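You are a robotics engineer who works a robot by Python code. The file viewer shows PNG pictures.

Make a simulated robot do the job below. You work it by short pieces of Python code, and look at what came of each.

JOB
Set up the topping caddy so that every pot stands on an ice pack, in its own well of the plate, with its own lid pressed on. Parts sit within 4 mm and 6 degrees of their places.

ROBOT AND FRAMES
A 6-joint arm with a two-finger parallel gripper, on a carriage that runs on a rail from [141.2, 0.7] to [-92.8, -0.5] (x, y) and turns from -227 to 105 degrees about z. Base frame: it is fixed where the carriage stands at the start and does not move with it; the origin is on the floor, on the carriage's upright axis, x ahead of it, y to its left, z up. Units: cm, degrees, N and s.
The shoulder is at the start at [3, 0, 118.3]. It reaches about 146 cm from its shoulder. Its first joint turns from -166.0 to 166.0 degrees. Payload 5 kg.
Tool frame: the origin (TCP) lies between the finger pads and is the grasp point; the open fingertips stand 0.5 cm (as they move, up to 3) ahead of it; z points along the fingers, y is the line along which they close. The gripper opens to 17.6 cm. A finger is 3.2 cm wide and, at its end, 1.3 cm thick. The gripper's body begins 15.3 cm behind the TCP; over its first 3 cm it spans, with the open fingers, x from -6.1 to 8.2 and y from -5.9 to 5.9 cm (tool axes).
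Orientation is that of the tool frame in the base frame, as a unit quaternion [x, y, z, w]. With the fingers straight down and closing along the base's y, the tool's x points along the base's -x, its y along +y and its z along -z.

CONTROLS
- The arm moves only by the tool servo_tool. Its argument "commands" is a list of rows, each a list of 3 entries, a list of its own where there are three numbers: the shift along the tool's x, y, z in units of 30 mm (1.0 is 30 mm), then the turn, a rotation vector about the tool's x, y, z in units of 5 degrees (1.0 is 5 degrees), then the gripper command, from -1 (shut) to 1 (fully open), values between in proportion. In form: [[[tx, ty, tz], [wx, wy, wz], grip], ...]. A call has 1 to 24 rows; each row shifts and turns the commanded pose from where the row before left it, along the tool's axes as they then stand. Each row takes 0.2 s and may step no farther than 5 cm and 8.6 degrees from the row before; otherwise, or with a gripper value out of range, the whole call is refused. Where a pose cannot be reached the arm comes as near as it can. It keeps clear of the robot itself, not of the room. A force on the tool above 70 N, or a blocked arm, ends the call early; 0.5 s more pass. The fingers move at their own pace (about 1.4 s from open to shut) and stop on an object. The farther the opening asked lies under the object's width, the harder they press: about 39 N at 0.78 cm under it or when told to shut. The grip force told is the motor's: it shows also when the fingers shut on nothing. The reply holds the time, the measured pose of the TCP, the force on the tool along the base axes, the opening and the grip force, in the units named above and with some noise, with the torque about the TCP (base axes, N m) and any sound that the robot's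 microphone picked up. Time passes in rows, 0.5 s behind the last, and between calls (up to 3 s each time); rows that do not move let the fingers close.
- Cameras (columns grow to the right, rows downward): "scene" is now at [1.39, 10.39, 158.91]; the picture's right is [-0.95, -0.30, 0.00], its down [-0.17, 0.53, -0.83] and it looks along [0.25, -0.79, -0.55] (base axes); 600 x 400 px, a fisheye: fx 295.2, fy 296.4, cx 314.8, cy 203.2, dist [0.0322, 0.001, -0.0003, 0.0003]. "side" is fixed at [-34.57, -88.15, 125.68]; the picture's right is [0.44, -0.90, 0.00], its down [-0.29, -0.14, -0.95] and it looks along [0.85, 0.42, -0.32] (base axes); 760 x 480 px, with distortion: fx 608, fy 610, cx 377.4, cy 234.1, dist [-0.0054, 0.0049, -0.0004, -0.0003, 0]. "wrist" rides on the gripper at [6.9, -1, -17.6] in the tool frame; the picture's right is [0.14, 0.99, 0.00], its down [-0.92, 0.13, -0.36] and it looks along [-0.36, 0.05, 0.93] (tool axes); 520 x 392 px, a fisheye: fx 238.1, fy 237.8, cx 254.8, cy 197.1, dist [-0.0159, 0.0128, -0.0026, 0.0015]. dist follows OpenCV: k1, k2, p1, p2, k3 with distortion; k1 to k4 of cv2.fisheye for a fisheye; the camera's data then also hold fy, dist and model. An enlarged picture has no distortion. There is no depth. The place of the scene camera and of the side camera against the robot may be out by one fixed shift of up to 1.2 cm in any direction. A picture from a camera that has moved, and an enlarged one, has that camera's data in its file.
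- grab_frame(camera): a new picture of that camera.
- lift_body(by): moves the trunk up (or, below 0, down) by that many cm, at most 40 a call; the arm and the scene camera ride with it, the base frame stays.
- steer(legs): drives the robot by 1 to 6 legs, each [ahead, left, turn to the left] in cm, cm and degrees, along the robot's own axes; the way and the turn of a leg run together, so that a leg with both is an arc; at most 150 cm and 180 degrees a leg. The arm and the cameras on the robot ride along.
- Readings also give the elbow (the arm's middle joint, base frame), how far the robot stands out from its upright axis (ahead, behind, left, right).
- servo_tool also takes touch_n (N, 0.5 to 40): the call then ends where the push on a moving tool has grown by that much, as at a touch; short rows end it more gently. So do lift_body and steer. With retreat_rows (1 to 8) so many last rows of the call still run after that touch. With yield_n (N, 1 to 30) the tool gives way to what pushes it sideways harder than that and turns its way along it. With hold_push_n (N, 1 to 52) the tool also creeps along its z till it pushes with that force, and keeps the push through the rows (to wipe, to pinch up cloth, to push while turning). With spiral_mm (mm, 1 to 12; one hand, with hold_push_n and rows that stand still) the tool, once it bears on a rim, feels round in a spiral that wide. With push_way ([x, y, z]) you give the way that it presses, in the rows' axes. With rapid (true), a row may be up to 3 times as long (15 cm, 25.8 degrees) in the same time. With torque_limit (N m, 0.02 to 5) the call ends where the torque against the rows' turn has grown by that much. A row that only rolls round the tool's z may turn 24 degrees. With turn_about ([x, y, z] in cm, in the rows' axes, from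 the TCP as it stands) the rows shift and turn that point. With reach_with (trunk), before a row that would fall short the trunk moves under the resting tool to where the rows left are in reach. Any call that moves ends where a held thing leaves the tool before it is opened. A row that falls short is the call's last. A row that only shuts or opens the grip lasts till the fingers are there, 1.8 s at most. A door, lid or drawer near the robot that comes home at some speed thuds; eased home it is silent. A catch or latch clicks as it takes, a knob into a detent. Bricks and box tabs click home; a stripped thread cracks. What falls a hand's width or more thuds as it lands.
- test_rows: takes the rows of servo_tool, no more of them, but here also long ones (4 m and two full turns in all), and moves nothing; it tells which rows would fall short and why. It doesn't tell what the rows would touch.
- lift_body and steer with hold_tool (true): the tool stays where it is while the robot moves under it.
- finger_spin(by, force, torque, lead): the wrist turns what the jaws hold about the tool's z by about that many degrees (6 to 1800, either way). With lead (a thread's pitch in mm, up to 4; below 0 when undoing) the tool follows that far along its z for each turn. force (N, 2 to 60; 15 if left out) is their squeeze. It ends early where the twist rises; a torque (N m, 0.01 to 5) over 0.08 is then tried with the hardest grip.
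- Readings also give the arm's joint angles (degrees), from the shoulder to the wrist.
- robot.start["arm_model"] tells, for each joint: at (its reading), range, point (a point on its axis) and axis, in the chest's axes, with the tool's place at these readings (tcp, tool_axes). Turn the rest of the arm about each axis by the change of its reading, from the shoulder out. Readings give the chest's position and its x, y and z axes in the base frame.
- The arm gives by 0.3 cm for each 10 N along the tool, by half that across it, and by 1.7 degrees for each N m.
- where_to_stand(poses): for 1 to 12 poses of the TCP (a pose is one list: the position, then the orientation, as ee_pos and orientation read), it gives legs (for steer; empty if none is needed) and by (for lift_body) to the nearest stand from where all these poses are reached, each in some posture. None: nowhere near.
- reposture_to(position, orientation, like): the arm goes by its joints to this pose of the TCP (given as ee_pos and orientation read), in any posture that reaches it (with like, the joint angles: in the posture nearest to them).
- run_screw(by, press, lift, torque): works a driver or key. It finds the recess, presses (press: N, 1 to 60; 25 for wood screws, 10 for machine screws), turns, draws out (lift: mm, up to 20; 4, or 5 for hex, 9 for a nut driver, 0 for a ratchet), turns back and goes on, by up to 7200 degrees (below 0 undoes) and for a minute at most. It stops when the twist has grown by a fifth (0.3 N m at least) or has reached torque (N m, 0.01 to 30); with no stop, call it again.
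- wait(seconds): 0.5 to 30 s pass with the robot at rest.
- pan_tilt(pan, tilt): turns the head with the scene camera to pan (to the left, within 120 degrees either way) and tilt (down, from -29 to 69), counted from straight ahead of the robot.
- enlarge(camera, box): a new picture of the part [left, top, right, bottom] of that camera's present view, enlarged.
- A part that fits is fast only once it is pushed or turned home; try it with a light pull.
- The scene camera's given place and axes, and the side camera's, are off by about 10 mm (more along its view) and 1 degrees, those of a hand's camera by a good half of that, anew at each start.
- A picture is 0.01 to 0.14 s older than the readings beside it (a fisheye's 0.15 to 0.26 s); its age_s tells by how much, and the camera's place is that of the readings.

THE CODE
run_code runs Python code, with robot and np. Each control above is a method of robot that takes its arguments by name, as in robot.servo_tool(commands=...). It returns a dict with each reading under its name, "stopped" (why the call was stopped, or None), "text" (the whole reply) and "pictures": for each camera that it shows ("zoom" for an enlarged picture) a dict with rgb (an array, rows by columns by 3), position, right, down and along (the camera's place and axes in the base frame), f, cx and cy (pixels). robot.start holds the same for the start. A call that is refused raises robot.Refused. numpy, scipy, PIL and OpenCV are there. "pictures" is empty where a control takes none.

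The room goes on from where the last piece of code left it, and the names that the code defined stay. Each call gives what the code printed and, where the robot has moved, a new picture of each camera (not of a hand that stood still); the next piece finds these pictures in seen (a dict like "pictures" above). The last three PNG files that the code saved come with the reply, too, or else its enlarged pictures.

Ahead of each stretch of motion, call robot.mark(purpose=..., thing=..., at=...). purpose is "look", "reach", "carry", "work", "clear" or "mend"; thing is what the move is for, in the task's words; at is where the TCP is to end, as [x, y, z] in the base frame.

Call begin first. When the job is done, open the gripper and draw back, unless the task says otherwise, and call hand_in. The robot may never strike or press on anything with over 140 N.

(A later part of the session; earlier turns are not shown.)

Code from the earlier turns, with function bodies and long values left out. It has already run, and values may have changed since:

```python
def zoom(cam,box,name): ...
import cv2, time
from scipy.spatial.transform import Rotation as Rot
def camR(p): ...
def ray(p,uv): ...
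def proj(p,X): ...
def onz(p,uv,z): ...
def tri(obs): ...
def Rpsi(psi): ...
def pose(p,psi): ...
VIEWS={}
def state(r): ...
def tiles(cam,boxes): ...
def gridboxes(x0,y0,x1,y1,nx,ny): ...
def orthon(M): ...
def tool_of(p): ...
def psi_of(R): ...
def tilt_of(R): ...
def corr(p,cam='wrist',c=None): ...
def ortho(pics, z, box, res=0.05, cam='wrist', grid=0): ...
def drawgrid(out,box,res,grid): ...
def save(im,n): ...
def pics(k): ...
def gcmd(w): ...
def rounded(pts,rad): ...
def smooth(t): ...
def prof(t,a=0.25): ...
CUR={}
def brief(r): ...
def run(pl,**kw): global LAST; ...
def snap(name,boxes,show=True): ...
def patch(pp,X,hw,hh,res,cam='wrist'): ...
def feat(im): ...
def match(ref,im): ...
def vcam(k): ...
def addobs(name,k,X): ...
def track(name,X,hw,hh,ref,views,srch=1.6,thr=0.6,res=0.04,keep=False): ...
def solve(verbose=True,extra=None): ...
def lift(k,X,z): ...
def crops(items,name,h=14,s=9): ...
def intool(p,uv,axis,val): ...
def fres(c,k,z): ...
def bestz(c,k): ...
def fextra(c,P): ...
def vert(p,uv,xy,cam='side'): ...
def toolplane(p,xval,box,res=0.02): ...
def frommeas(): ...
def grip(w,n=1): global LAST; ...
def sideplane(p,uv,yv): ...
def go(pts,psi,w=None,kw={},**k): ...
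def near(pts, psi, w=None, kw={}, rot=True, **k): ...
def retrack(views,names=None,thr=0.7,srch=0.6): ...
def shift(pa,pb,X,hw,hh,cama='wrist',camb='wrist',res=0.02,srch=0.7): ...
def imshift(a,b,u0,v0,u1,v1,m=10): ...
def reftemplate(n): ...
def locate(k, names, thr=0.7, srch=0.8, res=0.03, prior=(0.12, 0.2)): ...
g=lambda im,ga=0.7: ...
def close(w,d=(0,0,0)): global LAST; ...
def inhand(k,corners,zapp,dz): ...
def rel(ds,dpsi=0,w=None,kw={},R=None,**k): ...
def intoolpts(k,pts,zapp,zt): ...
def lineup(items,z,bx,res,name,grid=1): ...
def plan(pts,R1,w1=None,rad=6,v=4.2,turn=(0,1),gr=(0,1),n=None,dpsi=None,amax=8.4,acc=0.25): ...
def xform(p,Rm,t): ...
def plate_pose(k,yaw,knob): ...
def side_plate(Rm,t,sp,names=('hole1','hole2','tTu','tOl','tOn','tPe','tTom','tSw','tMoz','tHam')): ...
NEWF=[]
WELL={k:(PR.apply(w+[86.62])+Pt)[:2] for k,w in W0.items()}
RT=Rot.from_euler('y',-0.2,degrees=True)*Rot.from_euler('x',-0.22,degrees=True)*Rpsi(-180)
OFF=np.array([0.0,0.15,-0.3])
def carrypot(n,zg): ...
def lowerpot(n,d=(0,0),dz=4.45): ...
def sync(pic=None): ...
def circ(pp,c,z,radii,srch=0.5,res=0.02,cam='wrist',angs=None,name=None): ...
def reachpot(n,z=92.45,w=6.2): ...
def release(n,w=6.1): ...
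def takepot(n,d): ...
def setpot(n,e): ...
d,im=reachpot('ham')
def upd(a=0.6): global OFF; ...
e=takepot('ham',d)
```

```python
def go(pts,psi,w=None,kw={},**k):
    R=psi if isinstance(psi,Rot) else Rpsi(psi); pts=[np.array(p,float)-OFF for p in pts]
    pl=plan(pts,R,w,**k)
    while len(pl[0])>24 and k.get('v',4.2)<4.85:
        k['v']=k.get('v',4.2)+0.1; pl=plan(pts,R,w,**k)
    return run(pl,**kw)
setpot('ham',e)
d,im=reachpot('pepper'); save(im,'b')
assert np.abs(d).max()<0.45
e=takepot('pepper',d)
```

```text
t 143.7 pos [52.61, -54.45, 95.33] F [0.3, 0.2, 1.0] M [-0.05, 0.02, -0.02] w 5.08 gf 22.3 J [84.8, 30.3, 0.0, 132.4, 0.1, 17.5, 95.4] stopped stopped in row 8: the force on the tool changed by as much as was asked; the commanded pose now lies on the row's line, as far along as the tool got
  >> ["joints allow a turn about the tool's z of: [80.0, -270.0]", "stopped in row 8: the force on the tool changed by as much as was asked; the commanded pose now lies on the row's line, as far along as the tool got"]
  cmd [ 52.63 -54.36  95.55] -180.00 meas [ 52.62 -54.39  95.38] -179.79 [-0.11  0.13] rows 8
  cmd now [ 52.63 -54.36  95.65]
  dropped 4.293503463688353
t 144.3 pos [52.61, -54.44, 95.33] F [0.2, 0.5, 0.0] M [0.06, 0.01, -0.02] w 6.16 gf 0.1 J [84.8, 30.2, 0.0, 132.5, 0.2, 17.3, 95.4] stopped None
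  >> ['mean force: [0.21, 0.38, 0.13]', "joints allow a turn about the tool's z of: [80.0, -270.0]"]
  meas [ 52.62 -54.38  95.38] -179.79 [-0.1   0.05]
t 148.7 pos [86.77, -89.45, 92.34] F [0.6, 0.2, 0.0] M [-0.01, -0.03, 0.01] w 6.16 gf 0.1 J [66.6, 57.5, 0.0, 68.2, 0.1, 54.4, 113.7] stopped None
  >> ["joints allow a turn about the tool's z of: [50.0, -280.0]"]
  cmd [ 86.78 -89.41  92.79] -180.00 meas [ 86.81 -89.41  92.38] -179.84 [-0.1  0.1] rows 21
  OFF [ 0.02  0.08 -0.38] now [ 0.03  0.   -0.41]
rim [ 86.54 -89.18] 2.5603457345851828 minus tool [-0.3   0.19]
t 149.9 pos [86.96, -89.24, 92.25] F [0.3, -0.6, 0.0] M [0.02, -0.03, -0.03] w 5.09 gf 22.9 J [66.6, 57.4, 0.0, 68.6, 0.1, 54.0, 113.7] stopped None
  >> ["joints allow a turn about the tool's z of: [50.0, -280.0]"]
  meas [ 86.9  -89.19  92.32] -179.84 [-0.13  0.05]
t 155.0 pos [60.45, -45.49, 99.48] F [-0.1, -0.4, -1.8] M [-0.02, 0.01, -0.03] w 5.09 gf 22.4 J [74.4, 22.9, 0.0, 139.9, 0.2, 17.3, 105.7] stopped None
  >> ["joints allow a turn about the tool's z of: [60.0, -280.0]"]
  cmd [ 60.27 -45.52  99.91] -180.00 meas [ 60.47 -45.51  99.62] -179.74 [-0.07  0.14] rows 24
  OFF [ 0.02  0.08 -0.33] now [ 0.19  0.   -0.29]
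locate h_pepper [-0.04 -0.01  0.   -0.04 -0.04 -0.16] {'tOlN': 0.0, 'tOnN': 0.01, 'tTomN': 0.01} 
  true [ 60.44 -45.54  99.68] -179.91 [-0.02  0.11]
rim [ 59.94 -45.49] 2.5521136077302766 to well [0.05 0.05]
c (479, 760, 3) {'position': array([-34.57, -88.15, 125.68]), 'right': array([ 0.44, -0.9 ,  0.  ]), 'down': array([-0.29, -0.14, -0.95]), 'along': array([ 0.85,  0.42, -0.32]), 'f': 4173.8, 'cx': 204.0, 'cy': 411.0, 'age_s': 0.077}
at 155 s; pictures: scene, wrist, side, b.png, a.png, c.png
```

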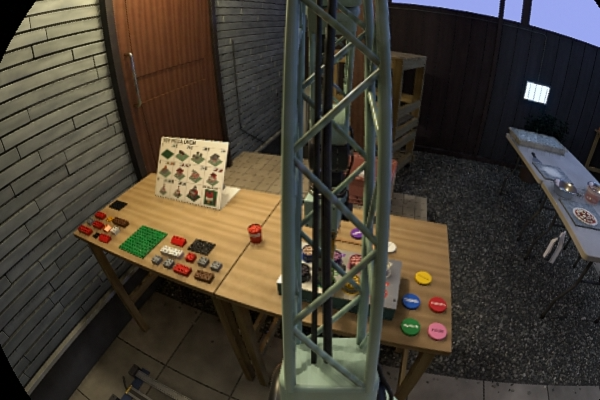

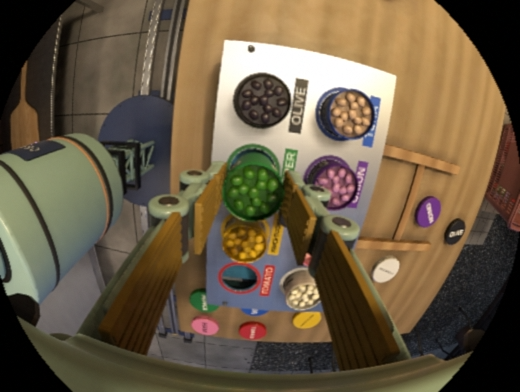

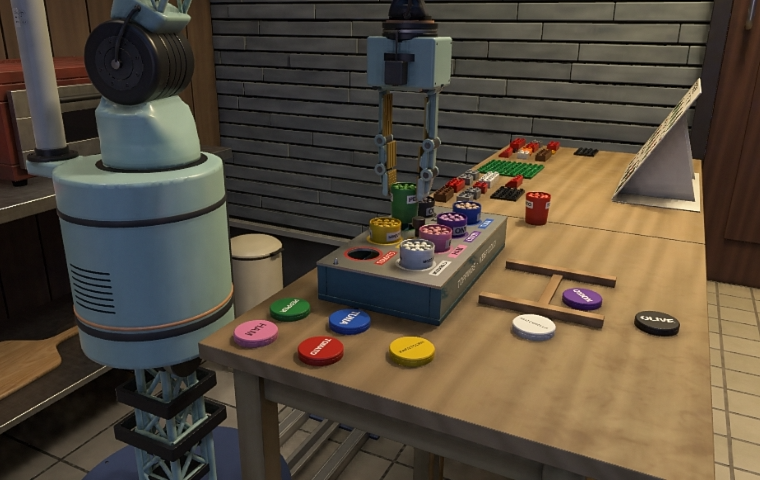

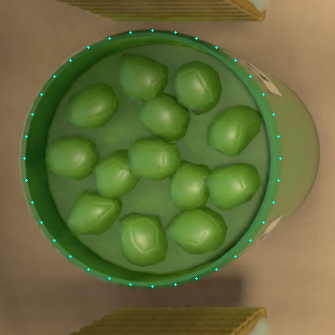

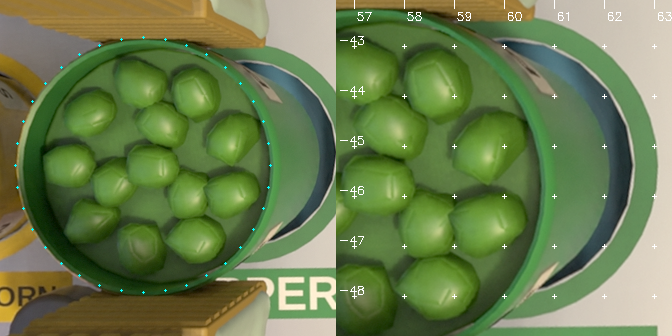

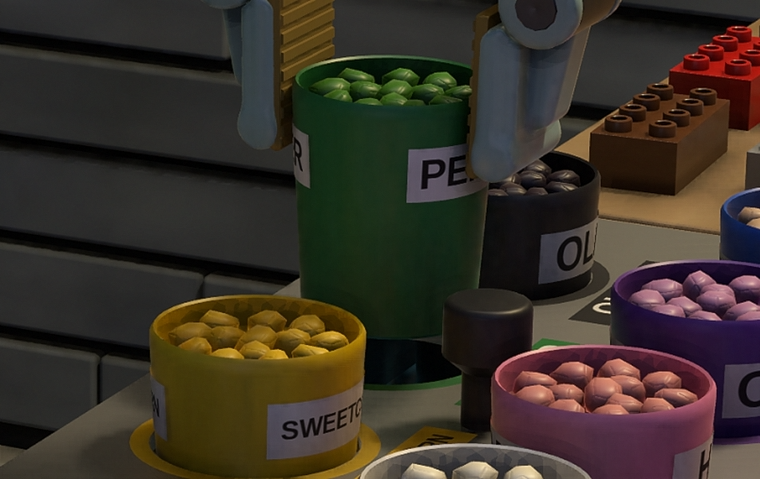

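```python
setpot('pepper',e)
d,im=reachpot('tomato'); save(im,'b')
assert np.abs(d).max()<0.45
e=takepot('tomato',d)
```

```text
t 157.8 pos [60.38, -45.53, 95.16] F [0.4, 0.2, 0.4] M [-0.01, -0.03, 0.0] w 5.09 gf 22.4 J [74.5, 27.5, 0.0, 141.2, 0.4, 11.2, 105.4] stopped stopped in row 8: the force on the tool changed by as much as was asked; the commanded pose now lies on the row's line, as far along as the tool got
  >> ["joints allow a turn about the tool's z of: [70.0, -280.0]", "stopped in row 8: the force on the tool changed by as much as was asked; the commanded pose now lies on the row's line, as far along as the tool got"]
  cmd [ 60.31 -45.48  95.51] -180.00 meas [ 60.4  -45.57  95.32] -179.84 [-0.04  0.01] rows 8
  cmd now [ 60.31 -45.48  95.62]
  dropped 4.295709764491519
t 158.3 pos [60.38, -45.52, 95.16] F [-0.3, 0.6, 0.3] M [0.01, -0.03, -0.03] w 6.07 gf 0.0 J [74.5, 27.5, 0.0, 141.3, 0.4, 11.2, 105.5] stopped None
  >> ['mean force: [0.05, 0.23, 0.2]', "joints allow a turn about the tool's z of: [70.0, -280.0]"]
  meas [ 60.4  -45.56  95.32] -179.83 [-0.03 -0.03]
t 162.0 pos [92.89, -62.17, 92.22] F [-0.2, -0.8, -0.3] M [0.01, 0.03, -0.02] w 6.16 gf 0.0 J [54.3, 43.3, 0.0, 103.5, -0.1, 33.3, 126.2] stopped None
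  >> ["joints allow a turn about the tool's z of: [40.0, -290.0]"]
  cmd [ 92.61 -62.13  92.78] -180.00 meas [ 92.86 -62.23  92.39] 179.95 [-0.28  0.13] rows 17
  OFF [ 0.02  0.08 -0.36] now [ 0.25 -0.1  -0.39]
rim [ 92.64 -62.04] 2.563120696998572 minus tool [-0.19  0.25]
t 163.4 pos [92.81, -62.01, 92.39] F [0.0, -0.5, 0.8] M [0.0, 0.02, 0.01] w 5.09 gf 22.5 J [54.2, 43.1, 0.0, 103.8, -0.1, 33.0, 126.4] stopped None
  >> ["joints allow a turn about the tool's z of: [40.0, -300.0]"]
  meas [ 92.79 -61.93  92.48] -179.94 [-0.12  0.01]
t 168.5 pos [44.54, -45.76, 99.69] F [0.4, 0.2, 0.0] M [-0.01, 0.01, 0.04] w 5.09 gf 23.1 J [93.7, 22.1, 0.0, 141.7, -0.2, 16.1, 87.0] stopped None
  >> ["joints allow a turn about the tool's z of: [80.0, -260.0]"]
  cmd [ 44.53 -45.71  99.91] -180.00 meas [ 44.55 -45.72  99.72] -179.95 [-0.25 -0.08] rows 24
  OFF [ 0.02  0.08 -0.26] now [ 0.01 -0.01 -0.18]
locate h_tomato [ 0.05 -0.05  0.   -0.02 -0.02 -0.18] {'tOnN': 0.01, 'tSwN': 0.01} 
  true [ 44.6  -45.73  99.67] 179.87 [-0.23 -0.1 ]
rim [ 44.21 -45.7 ] 2.5458145015733016 to well [0.15 0.07]
c (479, 760, 3) {'position': array([-34.57, -88.15, 125.68]), 'right': array([ 0.44, -0.9 ,  0.  ]), 'down': array([-0.29, -0.14, -0.95]), 'along': array([ 0.85,  0.42, -0.32]), 'f': 4173.8, 'cx': 478.9, 'cy': 233.5, 'age_s': 0.077}
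at 169 s; pictures: scene, wrist, side, b.png, a.png, c.png
```

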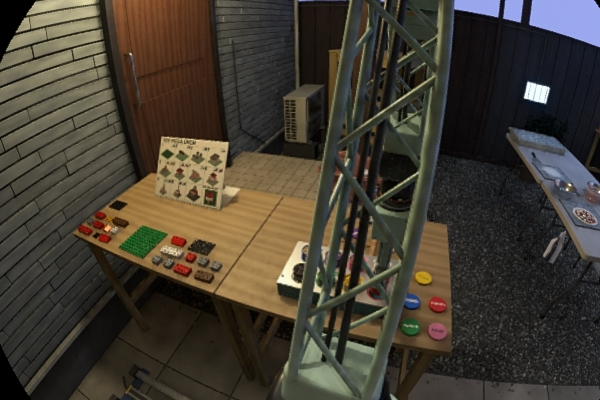

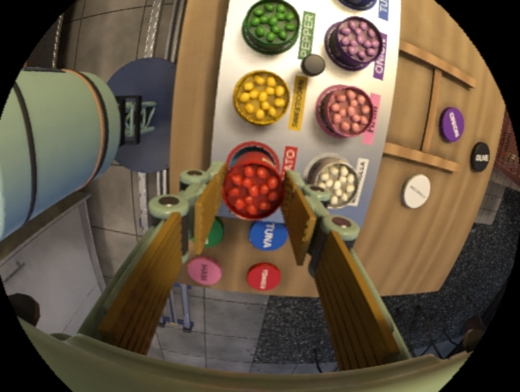

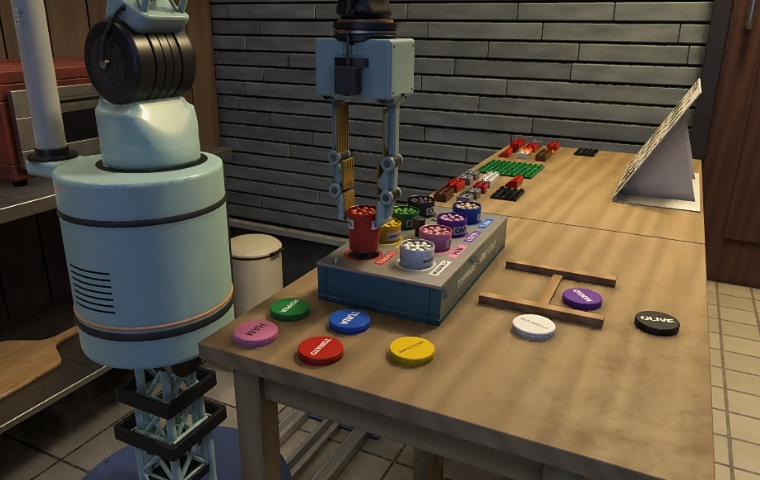

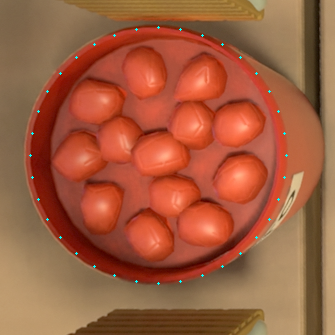

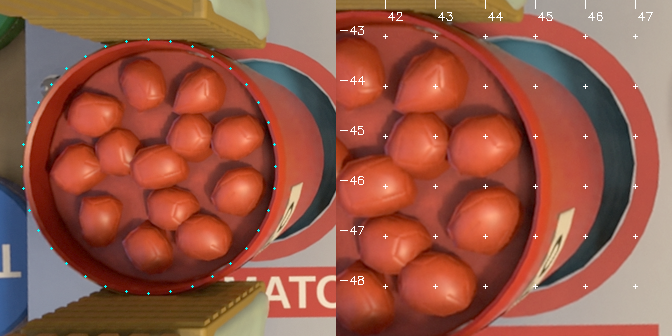

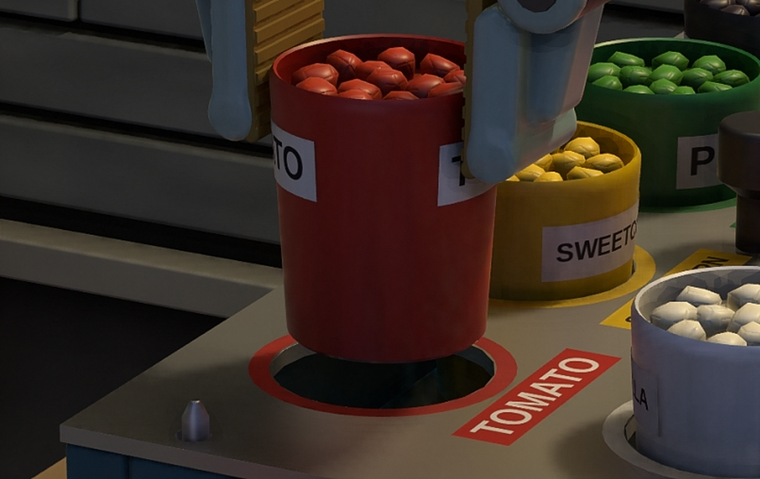

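```python
setpot('tomato',e)
LID0=dict(tuna=([33.1,-49.3],['v12','v11','v15']),tomato=([24.4,-50.0],['v12','v11','v15']),pepper=([32.5,-39.9],['v12','v11','v15']),ham=([24.4,-39.9],['v12','v11','v15']),sweetcorn=([29.7,-60.6],['v10','v15','start']),
  olive=([53.0,-88.0],['v16','v10','v2']),onion=([55.8,-76.9],['v19','v20','h_mozzarella']),mozzarella=([43.2,-72.6],['v19','v20','h_mozzarella']))
ims=[]
for n,(c,ks) in LID0.items():
    row=[]
    for k in ks:
        cc,rr,im=circ(pics(k),c,85.85,[2.8],srch=0.4,res=0.03); print(n,k,cc,round(rr,2)); row.append(im[:230,:230])
    ims.append(np.vstack(row))
save(np.hstack(ims[:4]),'a'); save(np.hstack(ims[4:]),'b')
pl_=zoom('side',[290,300,445,375],'c')
```

```text
t 171.2 pos [44.69, -45.62, 95.34] F [-0.2, 0.5, 1.3] M [-0.06, -0.01, 0.03] w 5.09 gf 23.1 J [93.6, 26.9, 0.0, 143.1, -0.3, 10.0, 87.2] stopped stopped in row 8: the force on the tool changed by as much as was asked; the commanded pose now lies on the row's line, as far along as the tool got
  >> ["joints allow a turn about the tool's z of: [90.0, -260.0]", "stopped in row 8: the force on the tool changed by as much as was asked; the commanded pose now lies on the row's line, as far along as the tool got"]
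  cmd [ 44.64 -45.67  95.51] -180.00 meas [ 44.66 -45.63  95.37] 179.92 [-0.19  0.09] rows 8
  cmd now [ 44.64 -45.67  95.55]
  dropped 4.355066063261589
t 172.0 pos [44.69, -45.6, 95.33] F [-0.3, -1.0, -0.3] M [-0.01, 0.01, -0.01] w 6.09 gf 0.0 J [93.6, 26.9, 0.0, 143.2, -0.3, 9.9, 87.2] stopped None
  >> ['mean force: [-0.13, -0.1, 0.07]', "joints allow a turn about the tool's z of: [90.0, -260.0]"]
  meas [ 44.67 -45.61  95.36] 179.91 [-0.19  0.01]
tuna v12 [ 33.14 -49.41] 2.8
tuna v11 [ 33.14 -49.41] 2.82
tuna v15 [ 33.13 -49.39] 2.81
tomato v12 [ 24.56 -50.05] 2.84
tomato v11 [ 24.54 -50.05] 2.84
tomato v15 [ 24.57 -50.05] 2.87
pepper v12 [ 32.46 -39.81] 2.81
pepper v11 [ 32.45 -39.79] 2.82
pepper v15 [ 32.46 -39.8 ] 2.81
ham v12 [ 24.34 -39.91] 2.85
ham v11 [ 24.3  -39.91] 2.85
ham v15 [ 24.3  -39.92] 2.83
sweetcorn v10 [ 29.78 -60.47] 2.9
sweetcorn v15 [ 29.82 -60.36] 2.9
sweetcorn start [ 29.74 -60.52] 2.86
olive v16 [ 52.8  -88.07] 2.83
olive v10 [ 52.84 -88.03] 2.81
olive v2 [ 52.79 -88.04] 2.78
onion v19 [ 56.2  -77.16] 2.89
onion v20 [ 56.19 -77.26] 2.88
onion h_mozzarella [ 56.17 -77.32] 2.81
mozzarella v19 [ 43.58 -72.75] 2.93
mozzarella v20 [ 43.58 -72.76] 2.93
mozzarella h_mozzarella [ 43.53 -72.76] 2.92
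c (479, 760, 3) {'position': array([-34.57, -88.15, 125.68]), 'right': array([ 0.44, -0.9 ,  0.  ]), 'down': array([-0.29, -0.14, -0.95]), 'along': array([ 0.85,  0.42, -0.32]), 'f': 2980.4, 'cx': 428.4, 'cy': -266.2, 'age_s': 0.088}
at 172 s; pictures: scene, wrist, side, a.png, b.png, c.png
```

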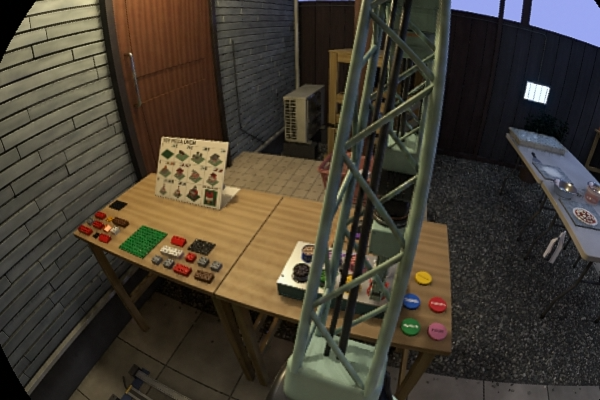

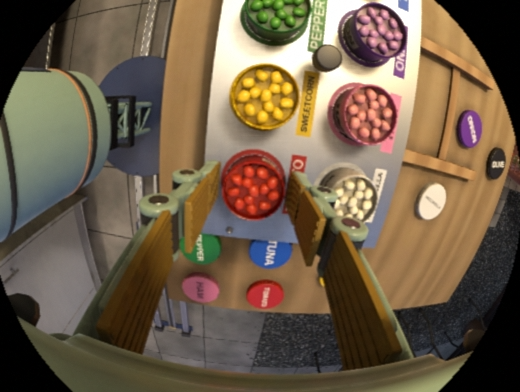

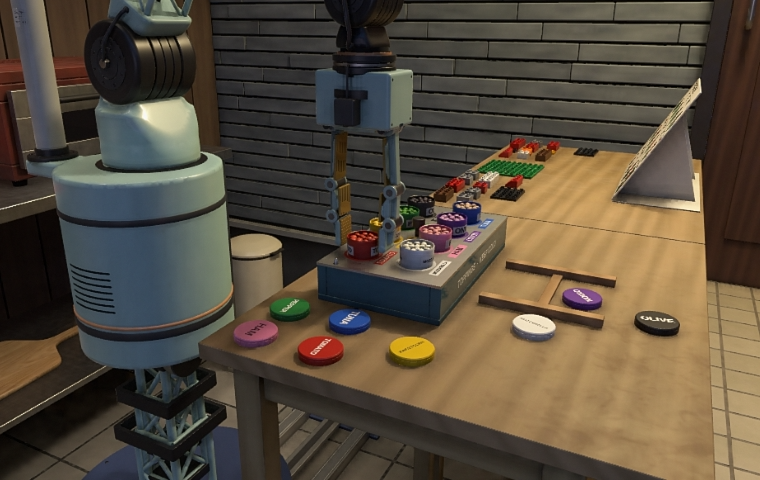

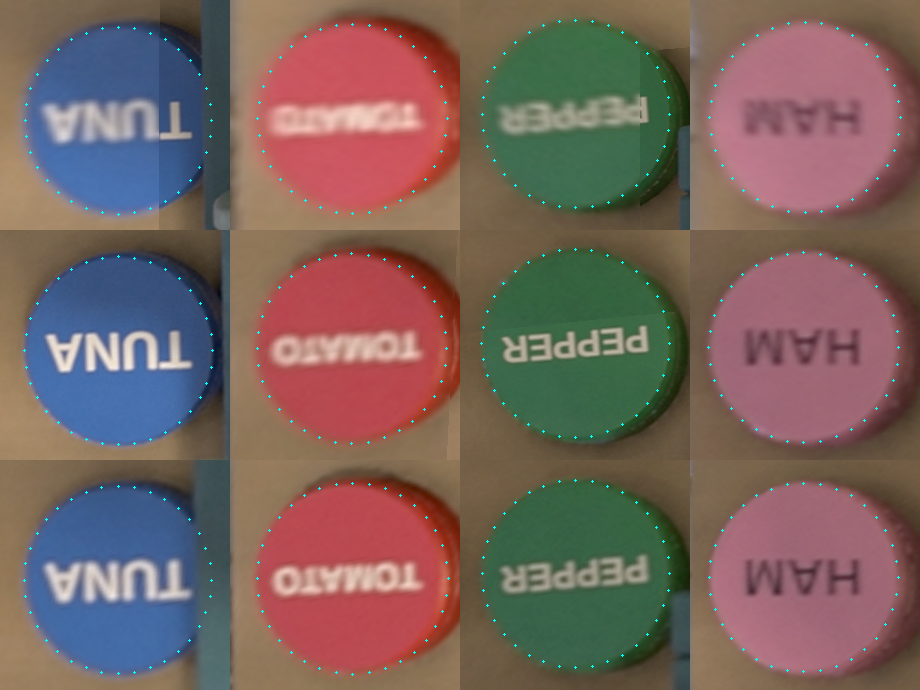

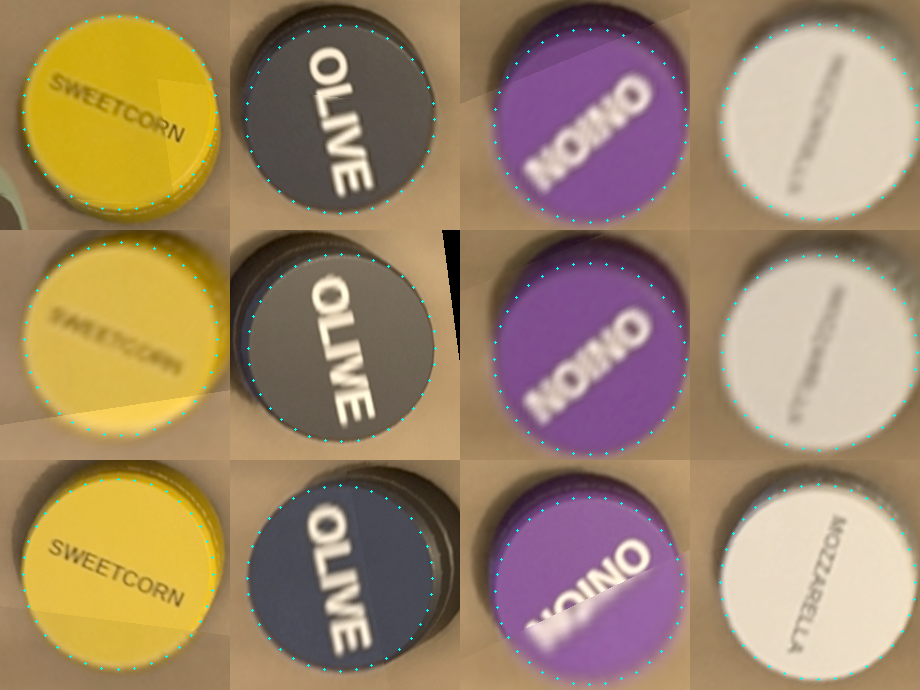

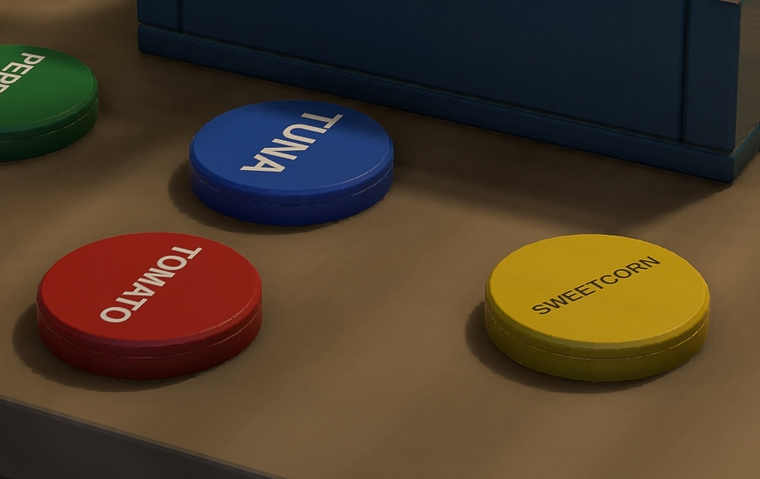

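```python
v=snap('v30',[[200,50,310,150],[300,50,420,170],[200,135,320,240],[300,150,400,240],[220,0,420,80],[160,220,310,320]])
locate('v30',NEWF+['lTu','lTo','lHa','lPe'],thr=.68)
KS={'v30':['tomato','sweetcorn','ham','mozzarella','pepper','onion'],'h_tomato':['sweetcorn','ham','pepper','onion','mozzarella'],'h_pepper':['olive','tuna','onion','sweetcorn','mozzarella'],'h_ham':['olive','tuna','onion','mozzarella','sweetcorn'],'h_tuna':['olive','mozzarella'],'h_onion':['olive'],'h_sweetcorn':['onion','olive']}
RM={}; ims=[]
for k,ns in KS.items():
    for n in ns:
        cc,rr,im=circ(pics(k),WELL[n],93.77,[2.55,2.38],srch=0.4,res=0.03); cam=corr(VIEWS[k]['wrist'])['position']
        RM.setdefault(n,[]).append((k,cc,rr,(cc-cam[:2])/(cam[2]-93.77))); ims.append(cv2.resize(im,(170,170)))
for n in RM:
    print(n,WELL[n])
    for k,cc,rr,s in RM[n]: print('    ',k,cc-WELL[n],round(rr,2),s)
while len(ims)%6: ims.append(np.zeros_like(ims[0]))
save(np.vstack([np.hstack(ims[i:i+6]) for i in range(0,len(ims),6)]),'a')
LID=dict(tuna=[33.13,-49.4],tomato=[24.5,-50.05],pepper=[32.46,-39.8],ham=[24.3,-39.91],sweetcorn=[29.75,-60.52],olive=[52.82,-88.05],onion=[56.17,-77.3],mozzarella=[43.55,-72.77])
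for n in('pepper','ham','tuna','tomato'):
    x,y=LID[n]; c=CUR['p']; pl=plan([[c[0],c[1],101.5],[x,y,101.5],[x,y,88.3]],RT,6.9,rad=3); print(n,robot.test_rows(commands=pl[0])['text'])
```

```text
locate v30 [ 0.03 -0.04  0.1  -0.06 -0.02  0.04] {'tPeN': 0.02, 'tSwN': 0.04, 'lTu': 0.02, 'lTo': 0.01, 'lHa': 0.01, 'lPe': 0.02} 
  true [ 44.67 -45.65  95.4 ] 179.95 [-0.17 -0.04]
tomato [ 44.36 -45.63]
     v30 [-0.1   0.01] 2.54 [-0.38 -0.04]
sweetcorn [ 52.18 -45.54]
     v30 [ 0.05 -0.02] 2.6 [ 0.05 -0.04]
     h_tomato [-0.   -0.05] 2.56 [ 0.04 -0.03]
     h_pepper [-0.1  -0.02] 2.61 [-0.66 -0.03]
     h_ham [-0.1   0.07] 2.52 [-0.32  0.37]
ham [ 52.28 -54.35]
     v30 [ 0.23 -0.03] 2.55 [ 0.07 -0.52]
     h_tomato [ 0.2  -0.06] 2.6 [ 0.06 -0.42]
mozzarella [ 44.47 -54.45]
     v30 [ 0.03 -0.27] 2.54 [-0.37 -0.53]
     h_tomato [-0.01 -0.17] 2.53 [-0.3  -0.43]
     h_pepper [-0.13 -0.12] 2.54 [-1.   -0.43]
     h_ham [-0.05  0.04] 2.52 [-0.65 -0.03]
     h_tuna [-0.2  -0.02] 2.54 [-1.32 -0.05]
pepper [ 59.99 -45.44]
     v30 [ 0.15 -0.05] 2.58 [ 0.48 -0.03]
     h_tomato [ 0.13 -0.04] 2.57 [ 0.39 -0.02]
onion [ 60.1  -54.26]
     v30 [ 0.25 -0.12] 2.6 [ 0.49 -0.52]
     h_tomato [ 0.24 -0.08] 2.56 [ 0.4  -0.41]
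     h_pepper [ 0.18 -0.11] 2.53 [-0.3  -0.42]
     h_ham [0.18 0.03] 2.58 [ 0.05 -0.02]
     h_sweetcorn [ 0.16 -0.07] 2.59 [ 0.07 -0.42]
olive [ 67.8  -45.33]
     h_pepper [ 0.05 -0.14] 2.55 [ 0.04 -0.03]
     h_ham [0.09 0.  ] 2.53 [0.38 0.37]
     h_tuna [-0.04 -0.04] 2.62 [-0.29  0.35]
     h_onion [0.01 0.03] 2.53 [0.04 0.36]
     h_sweetcorn [ 0.11 -0.12] 2.53 [ 0.4  -0.03]
tuna [ 67.91 -54.16]
     h_pepper [ 0.2  -0.21] 2.57 [ 0.05 -0.42]
     h_ham [ 0.3  -0.11] 2.56 [ 0.4  -0.02]
pepper would fall short: row 8, 10 (row 8: joint 3 at its end (1 is at the shoulder); short by 2.9 cm and 1.0 degrees; the last pose is in reach with the trunk moved by -10.0 cm; with reach_with the robot looks for a place from which the rows are in reach)
ham every row is in reach
tuna every row is in reach
tomato every row is in reach
at 172 s; pictures: scene, wrist, side, a.png
```

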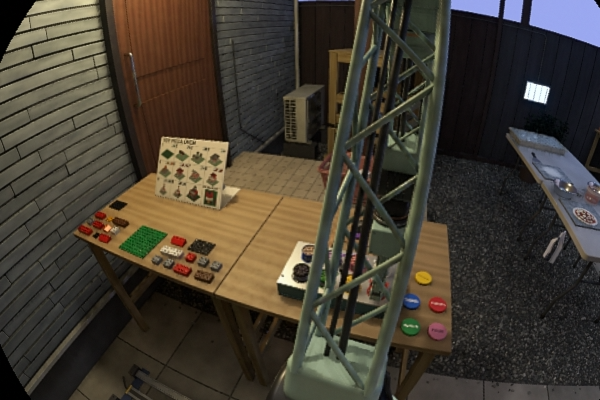

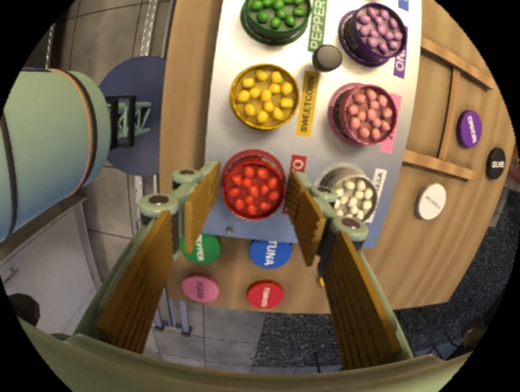

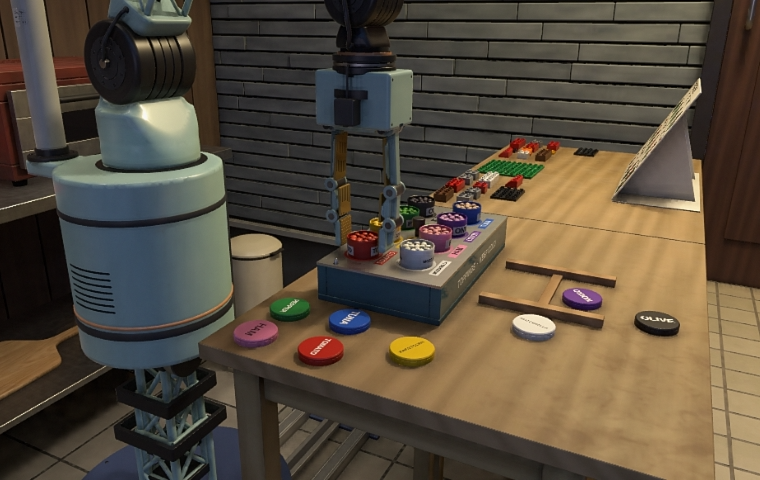

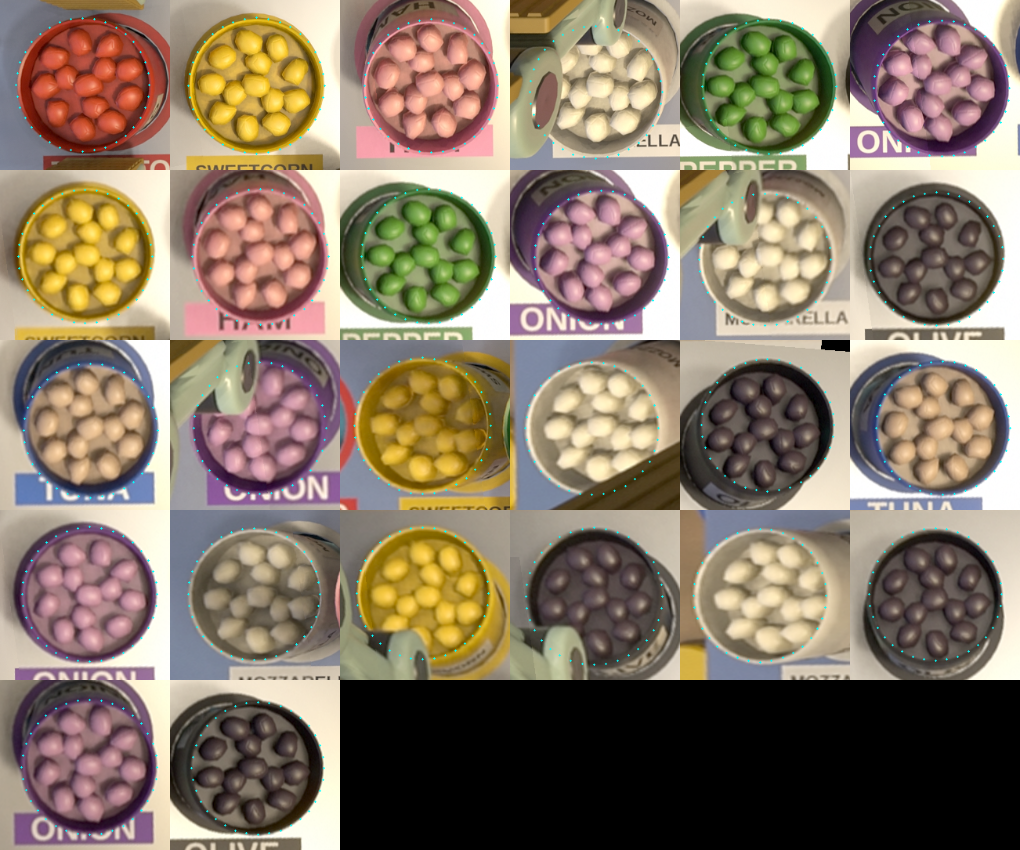

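```python
def fitrims():
    names=list(RM); A=[];b=[];w=[]
    for i,n in enumerate(names):
        for k,cc,rr,s in RM[n]:
            for j in(0,1):
                a=np.zeros(2*len(names)+1); a[2*i+j]=1; a[-1]=s[j]; ww=1/(0.04+0.04*np.linalg.norm(s)); A.append(a*ww); b.append(cc[j]*ww); w.append(ww)
    A=np.array(A);b=np.array(b); x=np.linalg.lstsq(A,b,rcond=None)[0]
    print('rim z',93.77+x[-1],'rms',np.sqrt((((A@x-b)/w)**2).mean()))
    return {n:x[2*i:2*i+2] for i,n in enumerate(names)},93.77+x[-1]
RIM,RZ=fitrims(); print({n:(RIM[n]-WELL[n]) for n in RIM})
from scipy.ndimage import map_coordinates as mc
from scipy.optimize import minimize
def lidfit(p,c,ztop,srch=0.5,R=2.87,fing=None):
    q=corr(p); f=cv2.GaussianBlur(g(p['rgb'],0.6).astype(np.float32),(0,0),1.0)
    a0=np.arctan2(*(np.array(c)-q['position'][:2])[::-1]); da=np.radians(np.arange(-52,53,4))
    A=np.r_[a0+da,a0+np.pi+da]; Z=np.r_[np.full(len(da),ztop-0.15),np.full(len(da),ztop-1.17)]
    def pts(x,y,r): return proj(q,np.c_[x+r*np.cos(A),y+r*np.sin(A),Z])
    def score(x,y,dr=0):
        u,w=pts(x,y,R+dr-0.025),pts(x,y,R+dr+0.025)
        return np.sqrt(np.sqrt(sum((mc(f[...,k],u.T[::-1],order=1)-mc(f[...,k],w.T[::-1],order=1))**2 for k in range(3)))).mean()
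    G=np.arange(-srch,srch+.01,0.04); best=max((score(c[0]+a,c[1]+b),c[0]+a,c[1]+b) for a in G for b in G)
    x0=np.array([best[1],best[2],0]); s=minimize(lambda x:-score(*x),x0,method='Nelder-Mead',options=dict(initial_simplex=x0+np.r_[np.zeros((1,3)),0.03*np.eye(3)],xatol=.003,fatol=1e-3))
    im=g(p['rgb']).copy()
    for u in pts(s.x[0],s.x[1],R+s.x[2]): cv2.circle(im,(int(round(u[0])),int(round(u[1]))),1,(0,255,255),-1)
    return s.x[:2],R+s.x[2],im
def sidezoom(X,name,hw=45):
    u=proj(corr(VIEWS['start']['side'],'side'),X); p=robot.enlarge(camera='side',box=[int(u[0]-hw),int(u[1]-hw*.63),int(u[0]+hw),int(u[1]+hw*.63)])['pictures']['zoom']; save(g(p['rgb']),name); return p
def reachlid(n,z=88.2,w=6.9,R=None):
    x,y=LID[n]; c=CUR['p']+OFF
    robot.mark(purpose='reach',thing=n+' lid',at=[x,y,z])
    r=go([[c[0],c[1],101],[x,y,101],[x,y,z]],RT if R is None else R,w,rad=3,v=3.8,gr=(0.3,0.6),turn=(0.2,0.8)); upd()
    return seelid(n)
def seelid(n):
    k='l_'+n; v=snap(k,[[205,125,305,225]]); tp=v['tool'][0]
    c,rr,im=lidfit(v['tiles'][0],tp[:2],85.93); print('lid',c,rr,'minus tool',c-tp[:2]); save(im,'b')
    return c-tp[:2]
d=reachlid('tomato'); p=sidezoom(LID['tomato']+[86.5],'c',60)
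```

```text
rim z 94.0085414279145 rms 0.02938576664268573
{'tomato': array([-0.  ,  0.02]), 'sweetcorn': array([ 0.01, -0.02]), 'ham': array([0.2 , 0.07]), 'mozzarella': array([ 0.1 , -0.04]), 'pepper': array([ 0.04, -0.04]), 'onion': array([0.17, 0.02]), 'olive': array([ 0.02, -0.11]), 'tuna': array([ 0.2 , -0.11])}
t 175.0 pos [24.69, -50.2, 88.18] F [1.0, -0.5, 0.3] M [0.0, -0.02, -0.02] w 6.9 gf 0.0 J [114.8, 37.4, 0.0, 133.1, 1.0, 9.6, 64.5] stopped None
  >> ["joints allow a turn about the tool's z of: [110.0, -240.0]"]
  cmd [ 24.48 -50.13  88.46] -180.00 meas [ 24.63 -50.11  88.32] -179.81 [ 0.04 -0.04] rows 13
  OFF [ 0.02  0.08 -0.19] now [ 0.15  0.02 -0.14]
lid [ 24.45 -49.9 ] 2.8922054606674332 minus tool [-0.12  0.11]
at 175 s; pictures: scene, wrist, side, b.png, c.png
```

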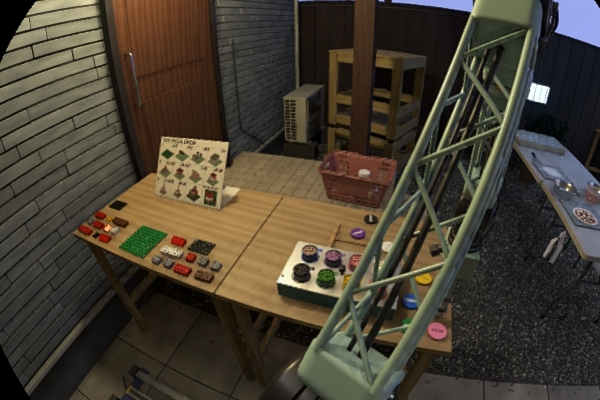

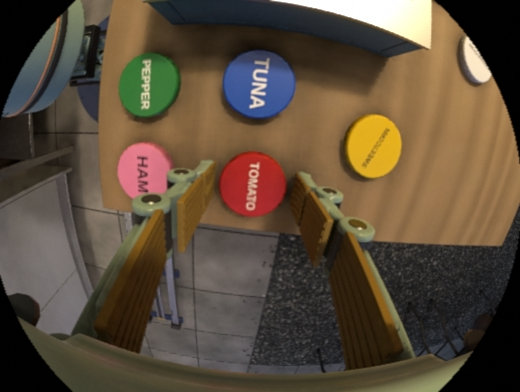

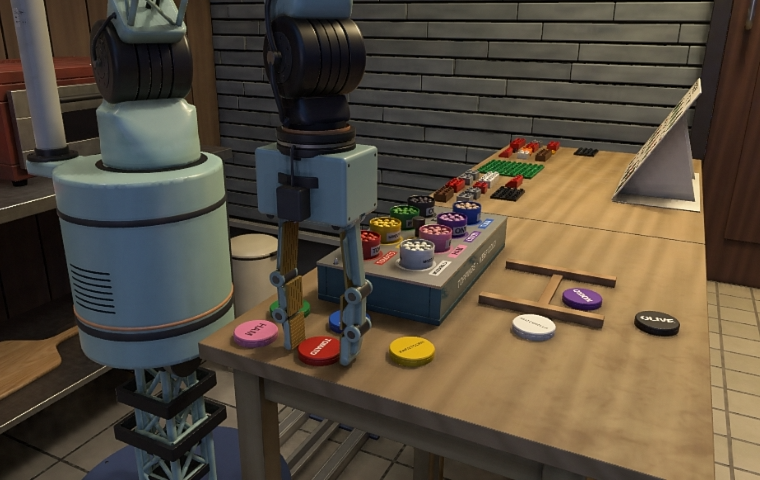

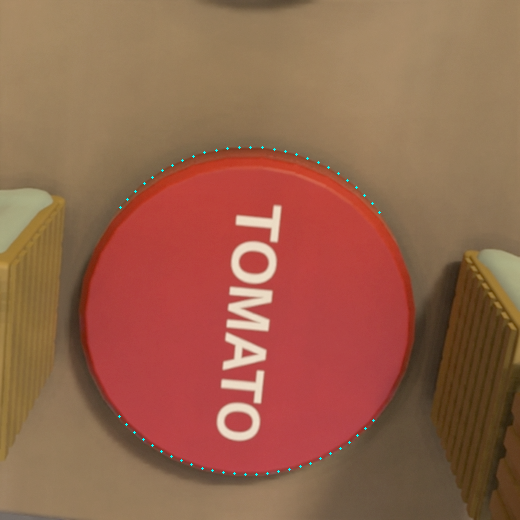

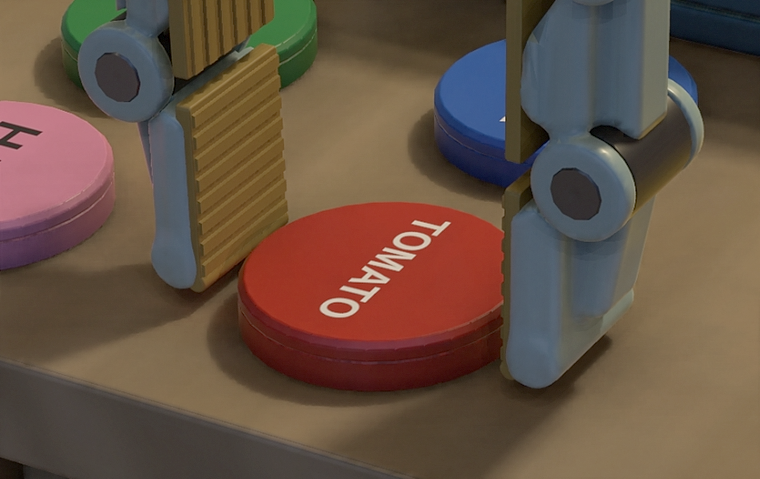

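```python
ZG={}
def takelid(n,d,R=None):
    zg=ZG[n]=VIEWS['l_'+n]['tool'][0][2]*0.5+CUR['meas'][2]*0.5
    r=close(4.8)
    assert 5.5<r['grip_width']<6.0 and r['grip_force']>25
    x,y=RIM[n]; x=x-(d[0] if R is None else 0); c=CUR['p']+OFF; h=zg-84.75
    robot.mark(purpose='carry',thing=n+' lid',at=[x,y,95.0+h])
    r=go([[c[0],c[1],97.3+h],[x,y,97.3+h],[x,y,95.0+h]],RT,rad=2.5,v=3.4,turn=(0.2,0.85)); upd()
    return hoverlid(n)
def hoverlid(n,k=None):
    k=k or 'hl_'+n; v=snap(k,[[205,125,305,225],[150,10,400,150],[170,210,350,350],[290,90,420,220],[110,90,220,220]])
    locate(k,NEWF+EXTRA,thr=.7); tp=v['tool'][0]
    c,rr,im=lidfit(v['tiles'][0],tp[:2],tp[2]-(ZG[n]-85.93)); e=RIM[n]-c; print('lid',c,round(rr,2),'in tool',c-tp[:2],'to rim',e); save(im,'a')
    sidezoom(list(RIM[n])+[95],'c')
    return e
EXTRA=['lOl','lTu','lHa','lPe','lSw']
e=takelid('tomato',d)
save(g(ortho(pics('hl_tomato'),94.0,[36,74,-61,-39],0.04,grid=1)),'b')
```

```text
t 175.7 pos [24.69, -50.18, 88.18] F [0.5, 0.6, 0.0] M [0.04, 0.01, 0.05] w 5.86 gf 36.3 J [114.8, 37.4, 0.0, 133.1, 1.0, 9.6, 64.5] stopped None
  >> ['mean force: [0.02, -0.32, 0.06]', "joints allow a turn about the tool's z of: [110.0, -240.0]"]
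  meas [ 24.63 -50.09  88.32] -179.80 [ 0.03 -0.06]
t 178.8 pos [44.62, -45.85, 98.49] F [-0.3, -1.1, -0.6] M [0.02, 0.0, 0.0] w 5.86 gf 36.5 J [93.9, 23.3, 0.0, 141.9, 0.9, 14.8, 85.6] stopped None
  >> ["joints allow a turn about the tool's z of: [80.0, -260.0]"]
  cmd [ 44.46 -45.69  98.78] -180.00 meas [ 44.59 -45.84  98.63] -179.79 [0.09 0.13] rows 14
  OFF [ 0.02  0.08 -0.17] now [ 0.13 -0.14 -0.15]
locate hl_tomato [-0.   -0.    0.1  -0.06  0.08  0.06] {'tSwN': 0.01, 'lTu': 0.02, 'lHa': 0.01} 
  true [ 44.55 -45.83  98.78] -179.73 [0.01 0.07]
lid [ 44.35 -45.82] 2.84 in tool [-0.2   0.01] to rim [0.01 0.2 ]
at 179 s; pictures: scene, wrist, side, a.png, c.png, b.png
```

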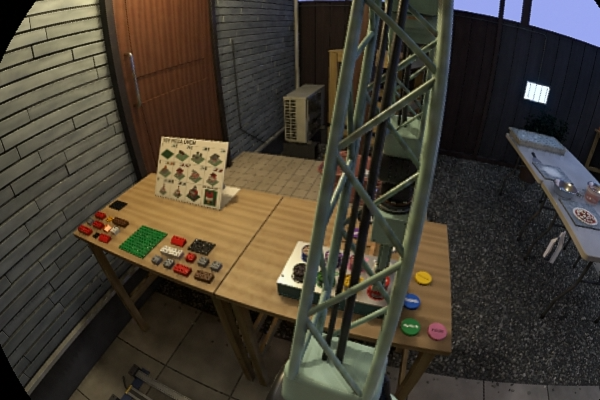

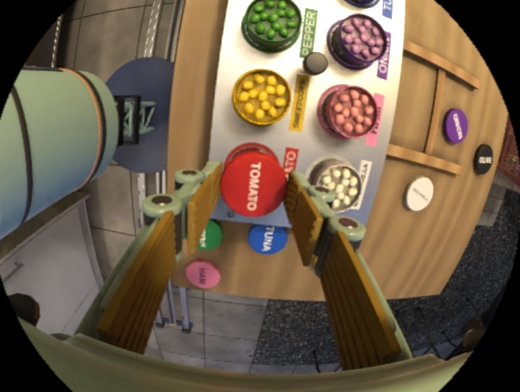

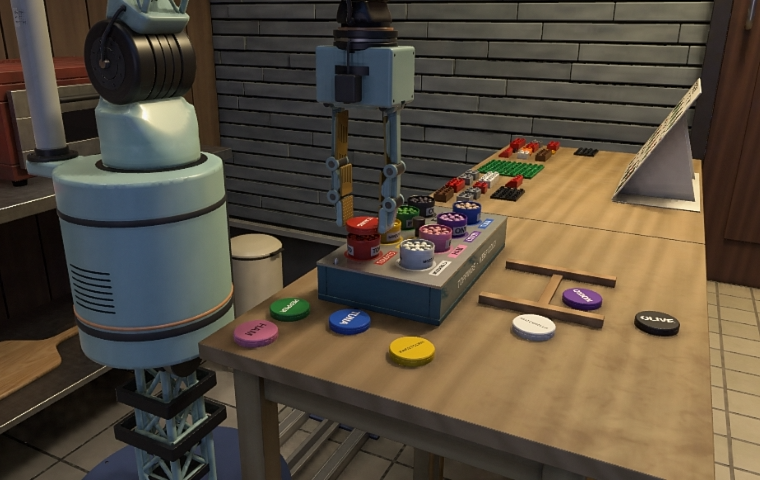

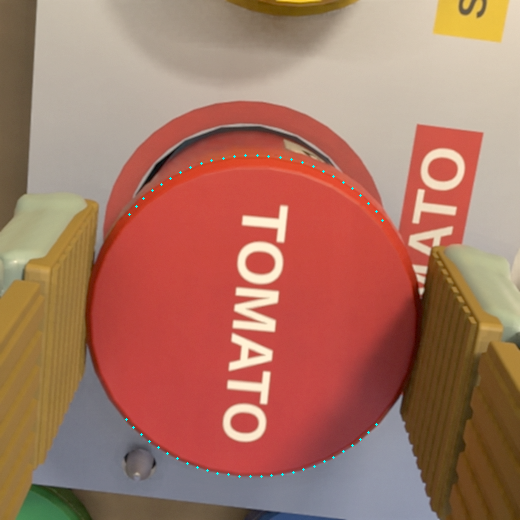

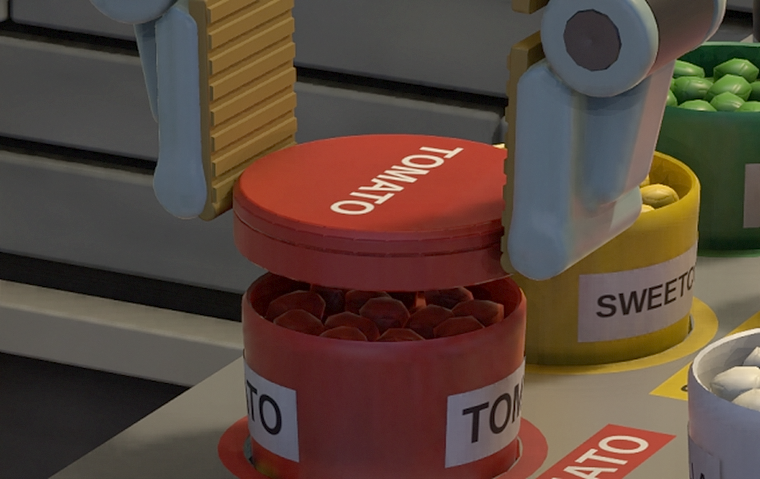

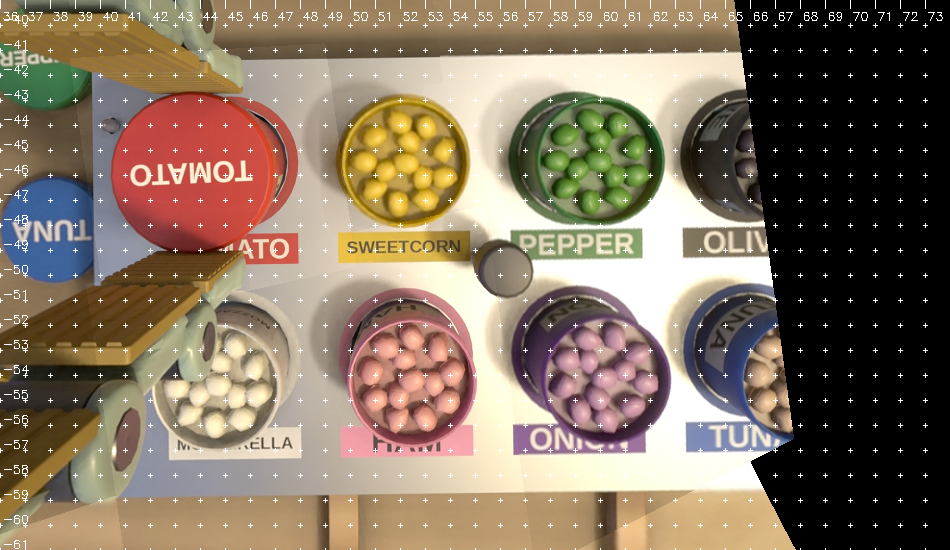

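```python
robot.mark(purpose='carry',thing='tomato lid',at=[44.55,-45.62,97.85])
r=rel([[0.0,0.14,-0.9]],n=3)
EXTRA=['lOl','lTu','lHa','lPe','lSw']
e=hoverlid('tomato','hl2')
for n in('sweetcorn','ham','pepper','onion'):
    cc,rr,im=circ(pics('hl2'),RIM[n],94.0,[2.52,2.35],srch=0.3,res=0.03); print(n,cc-RIM[n],round(rr,2))
```

```text
t 179.7 pos [44.69, -45.65, 97.58] F [-0.2, 0.5, -0.4] M [0.02, -0.01, 0.03] w 5.86 gf 36.3 J [93.9, 24.2, 0.0, 142.5, 0.9, 13.3, 85.5] stopped None
  >> ["joints allow a turn about the tool's z of: [90.0, -260.0]"]
  cmd [ 44.46 -45.55  97.88] -180.00 meas [ 44.6  -45.58  97.72] -179.88 [0.01 0.03] rows 3
locate hl2 [ 0.09 -0.19  0.06 -0.16  0.01  0.12] {'tSwN': 0.01, 'lTu': 0.02, 'lHa': 0.01} 
  true [ 44.61 -45.7   97.85] -179.76 [ 0.01 -0.13]
lid [ 44.41 -45.7 ] 2.84 in tool [-0.2 -0. ] to rim [-0.05  0.09]
sweetcorn [-0.02 -0.01] 2.53
ham [0.04 0.06] 2.52
pepper [0.   0.03] 2.54
onion [-0.    0.04] 2.54
at 180 s; pictures: scene, wrist, side, a.png, c.png
```

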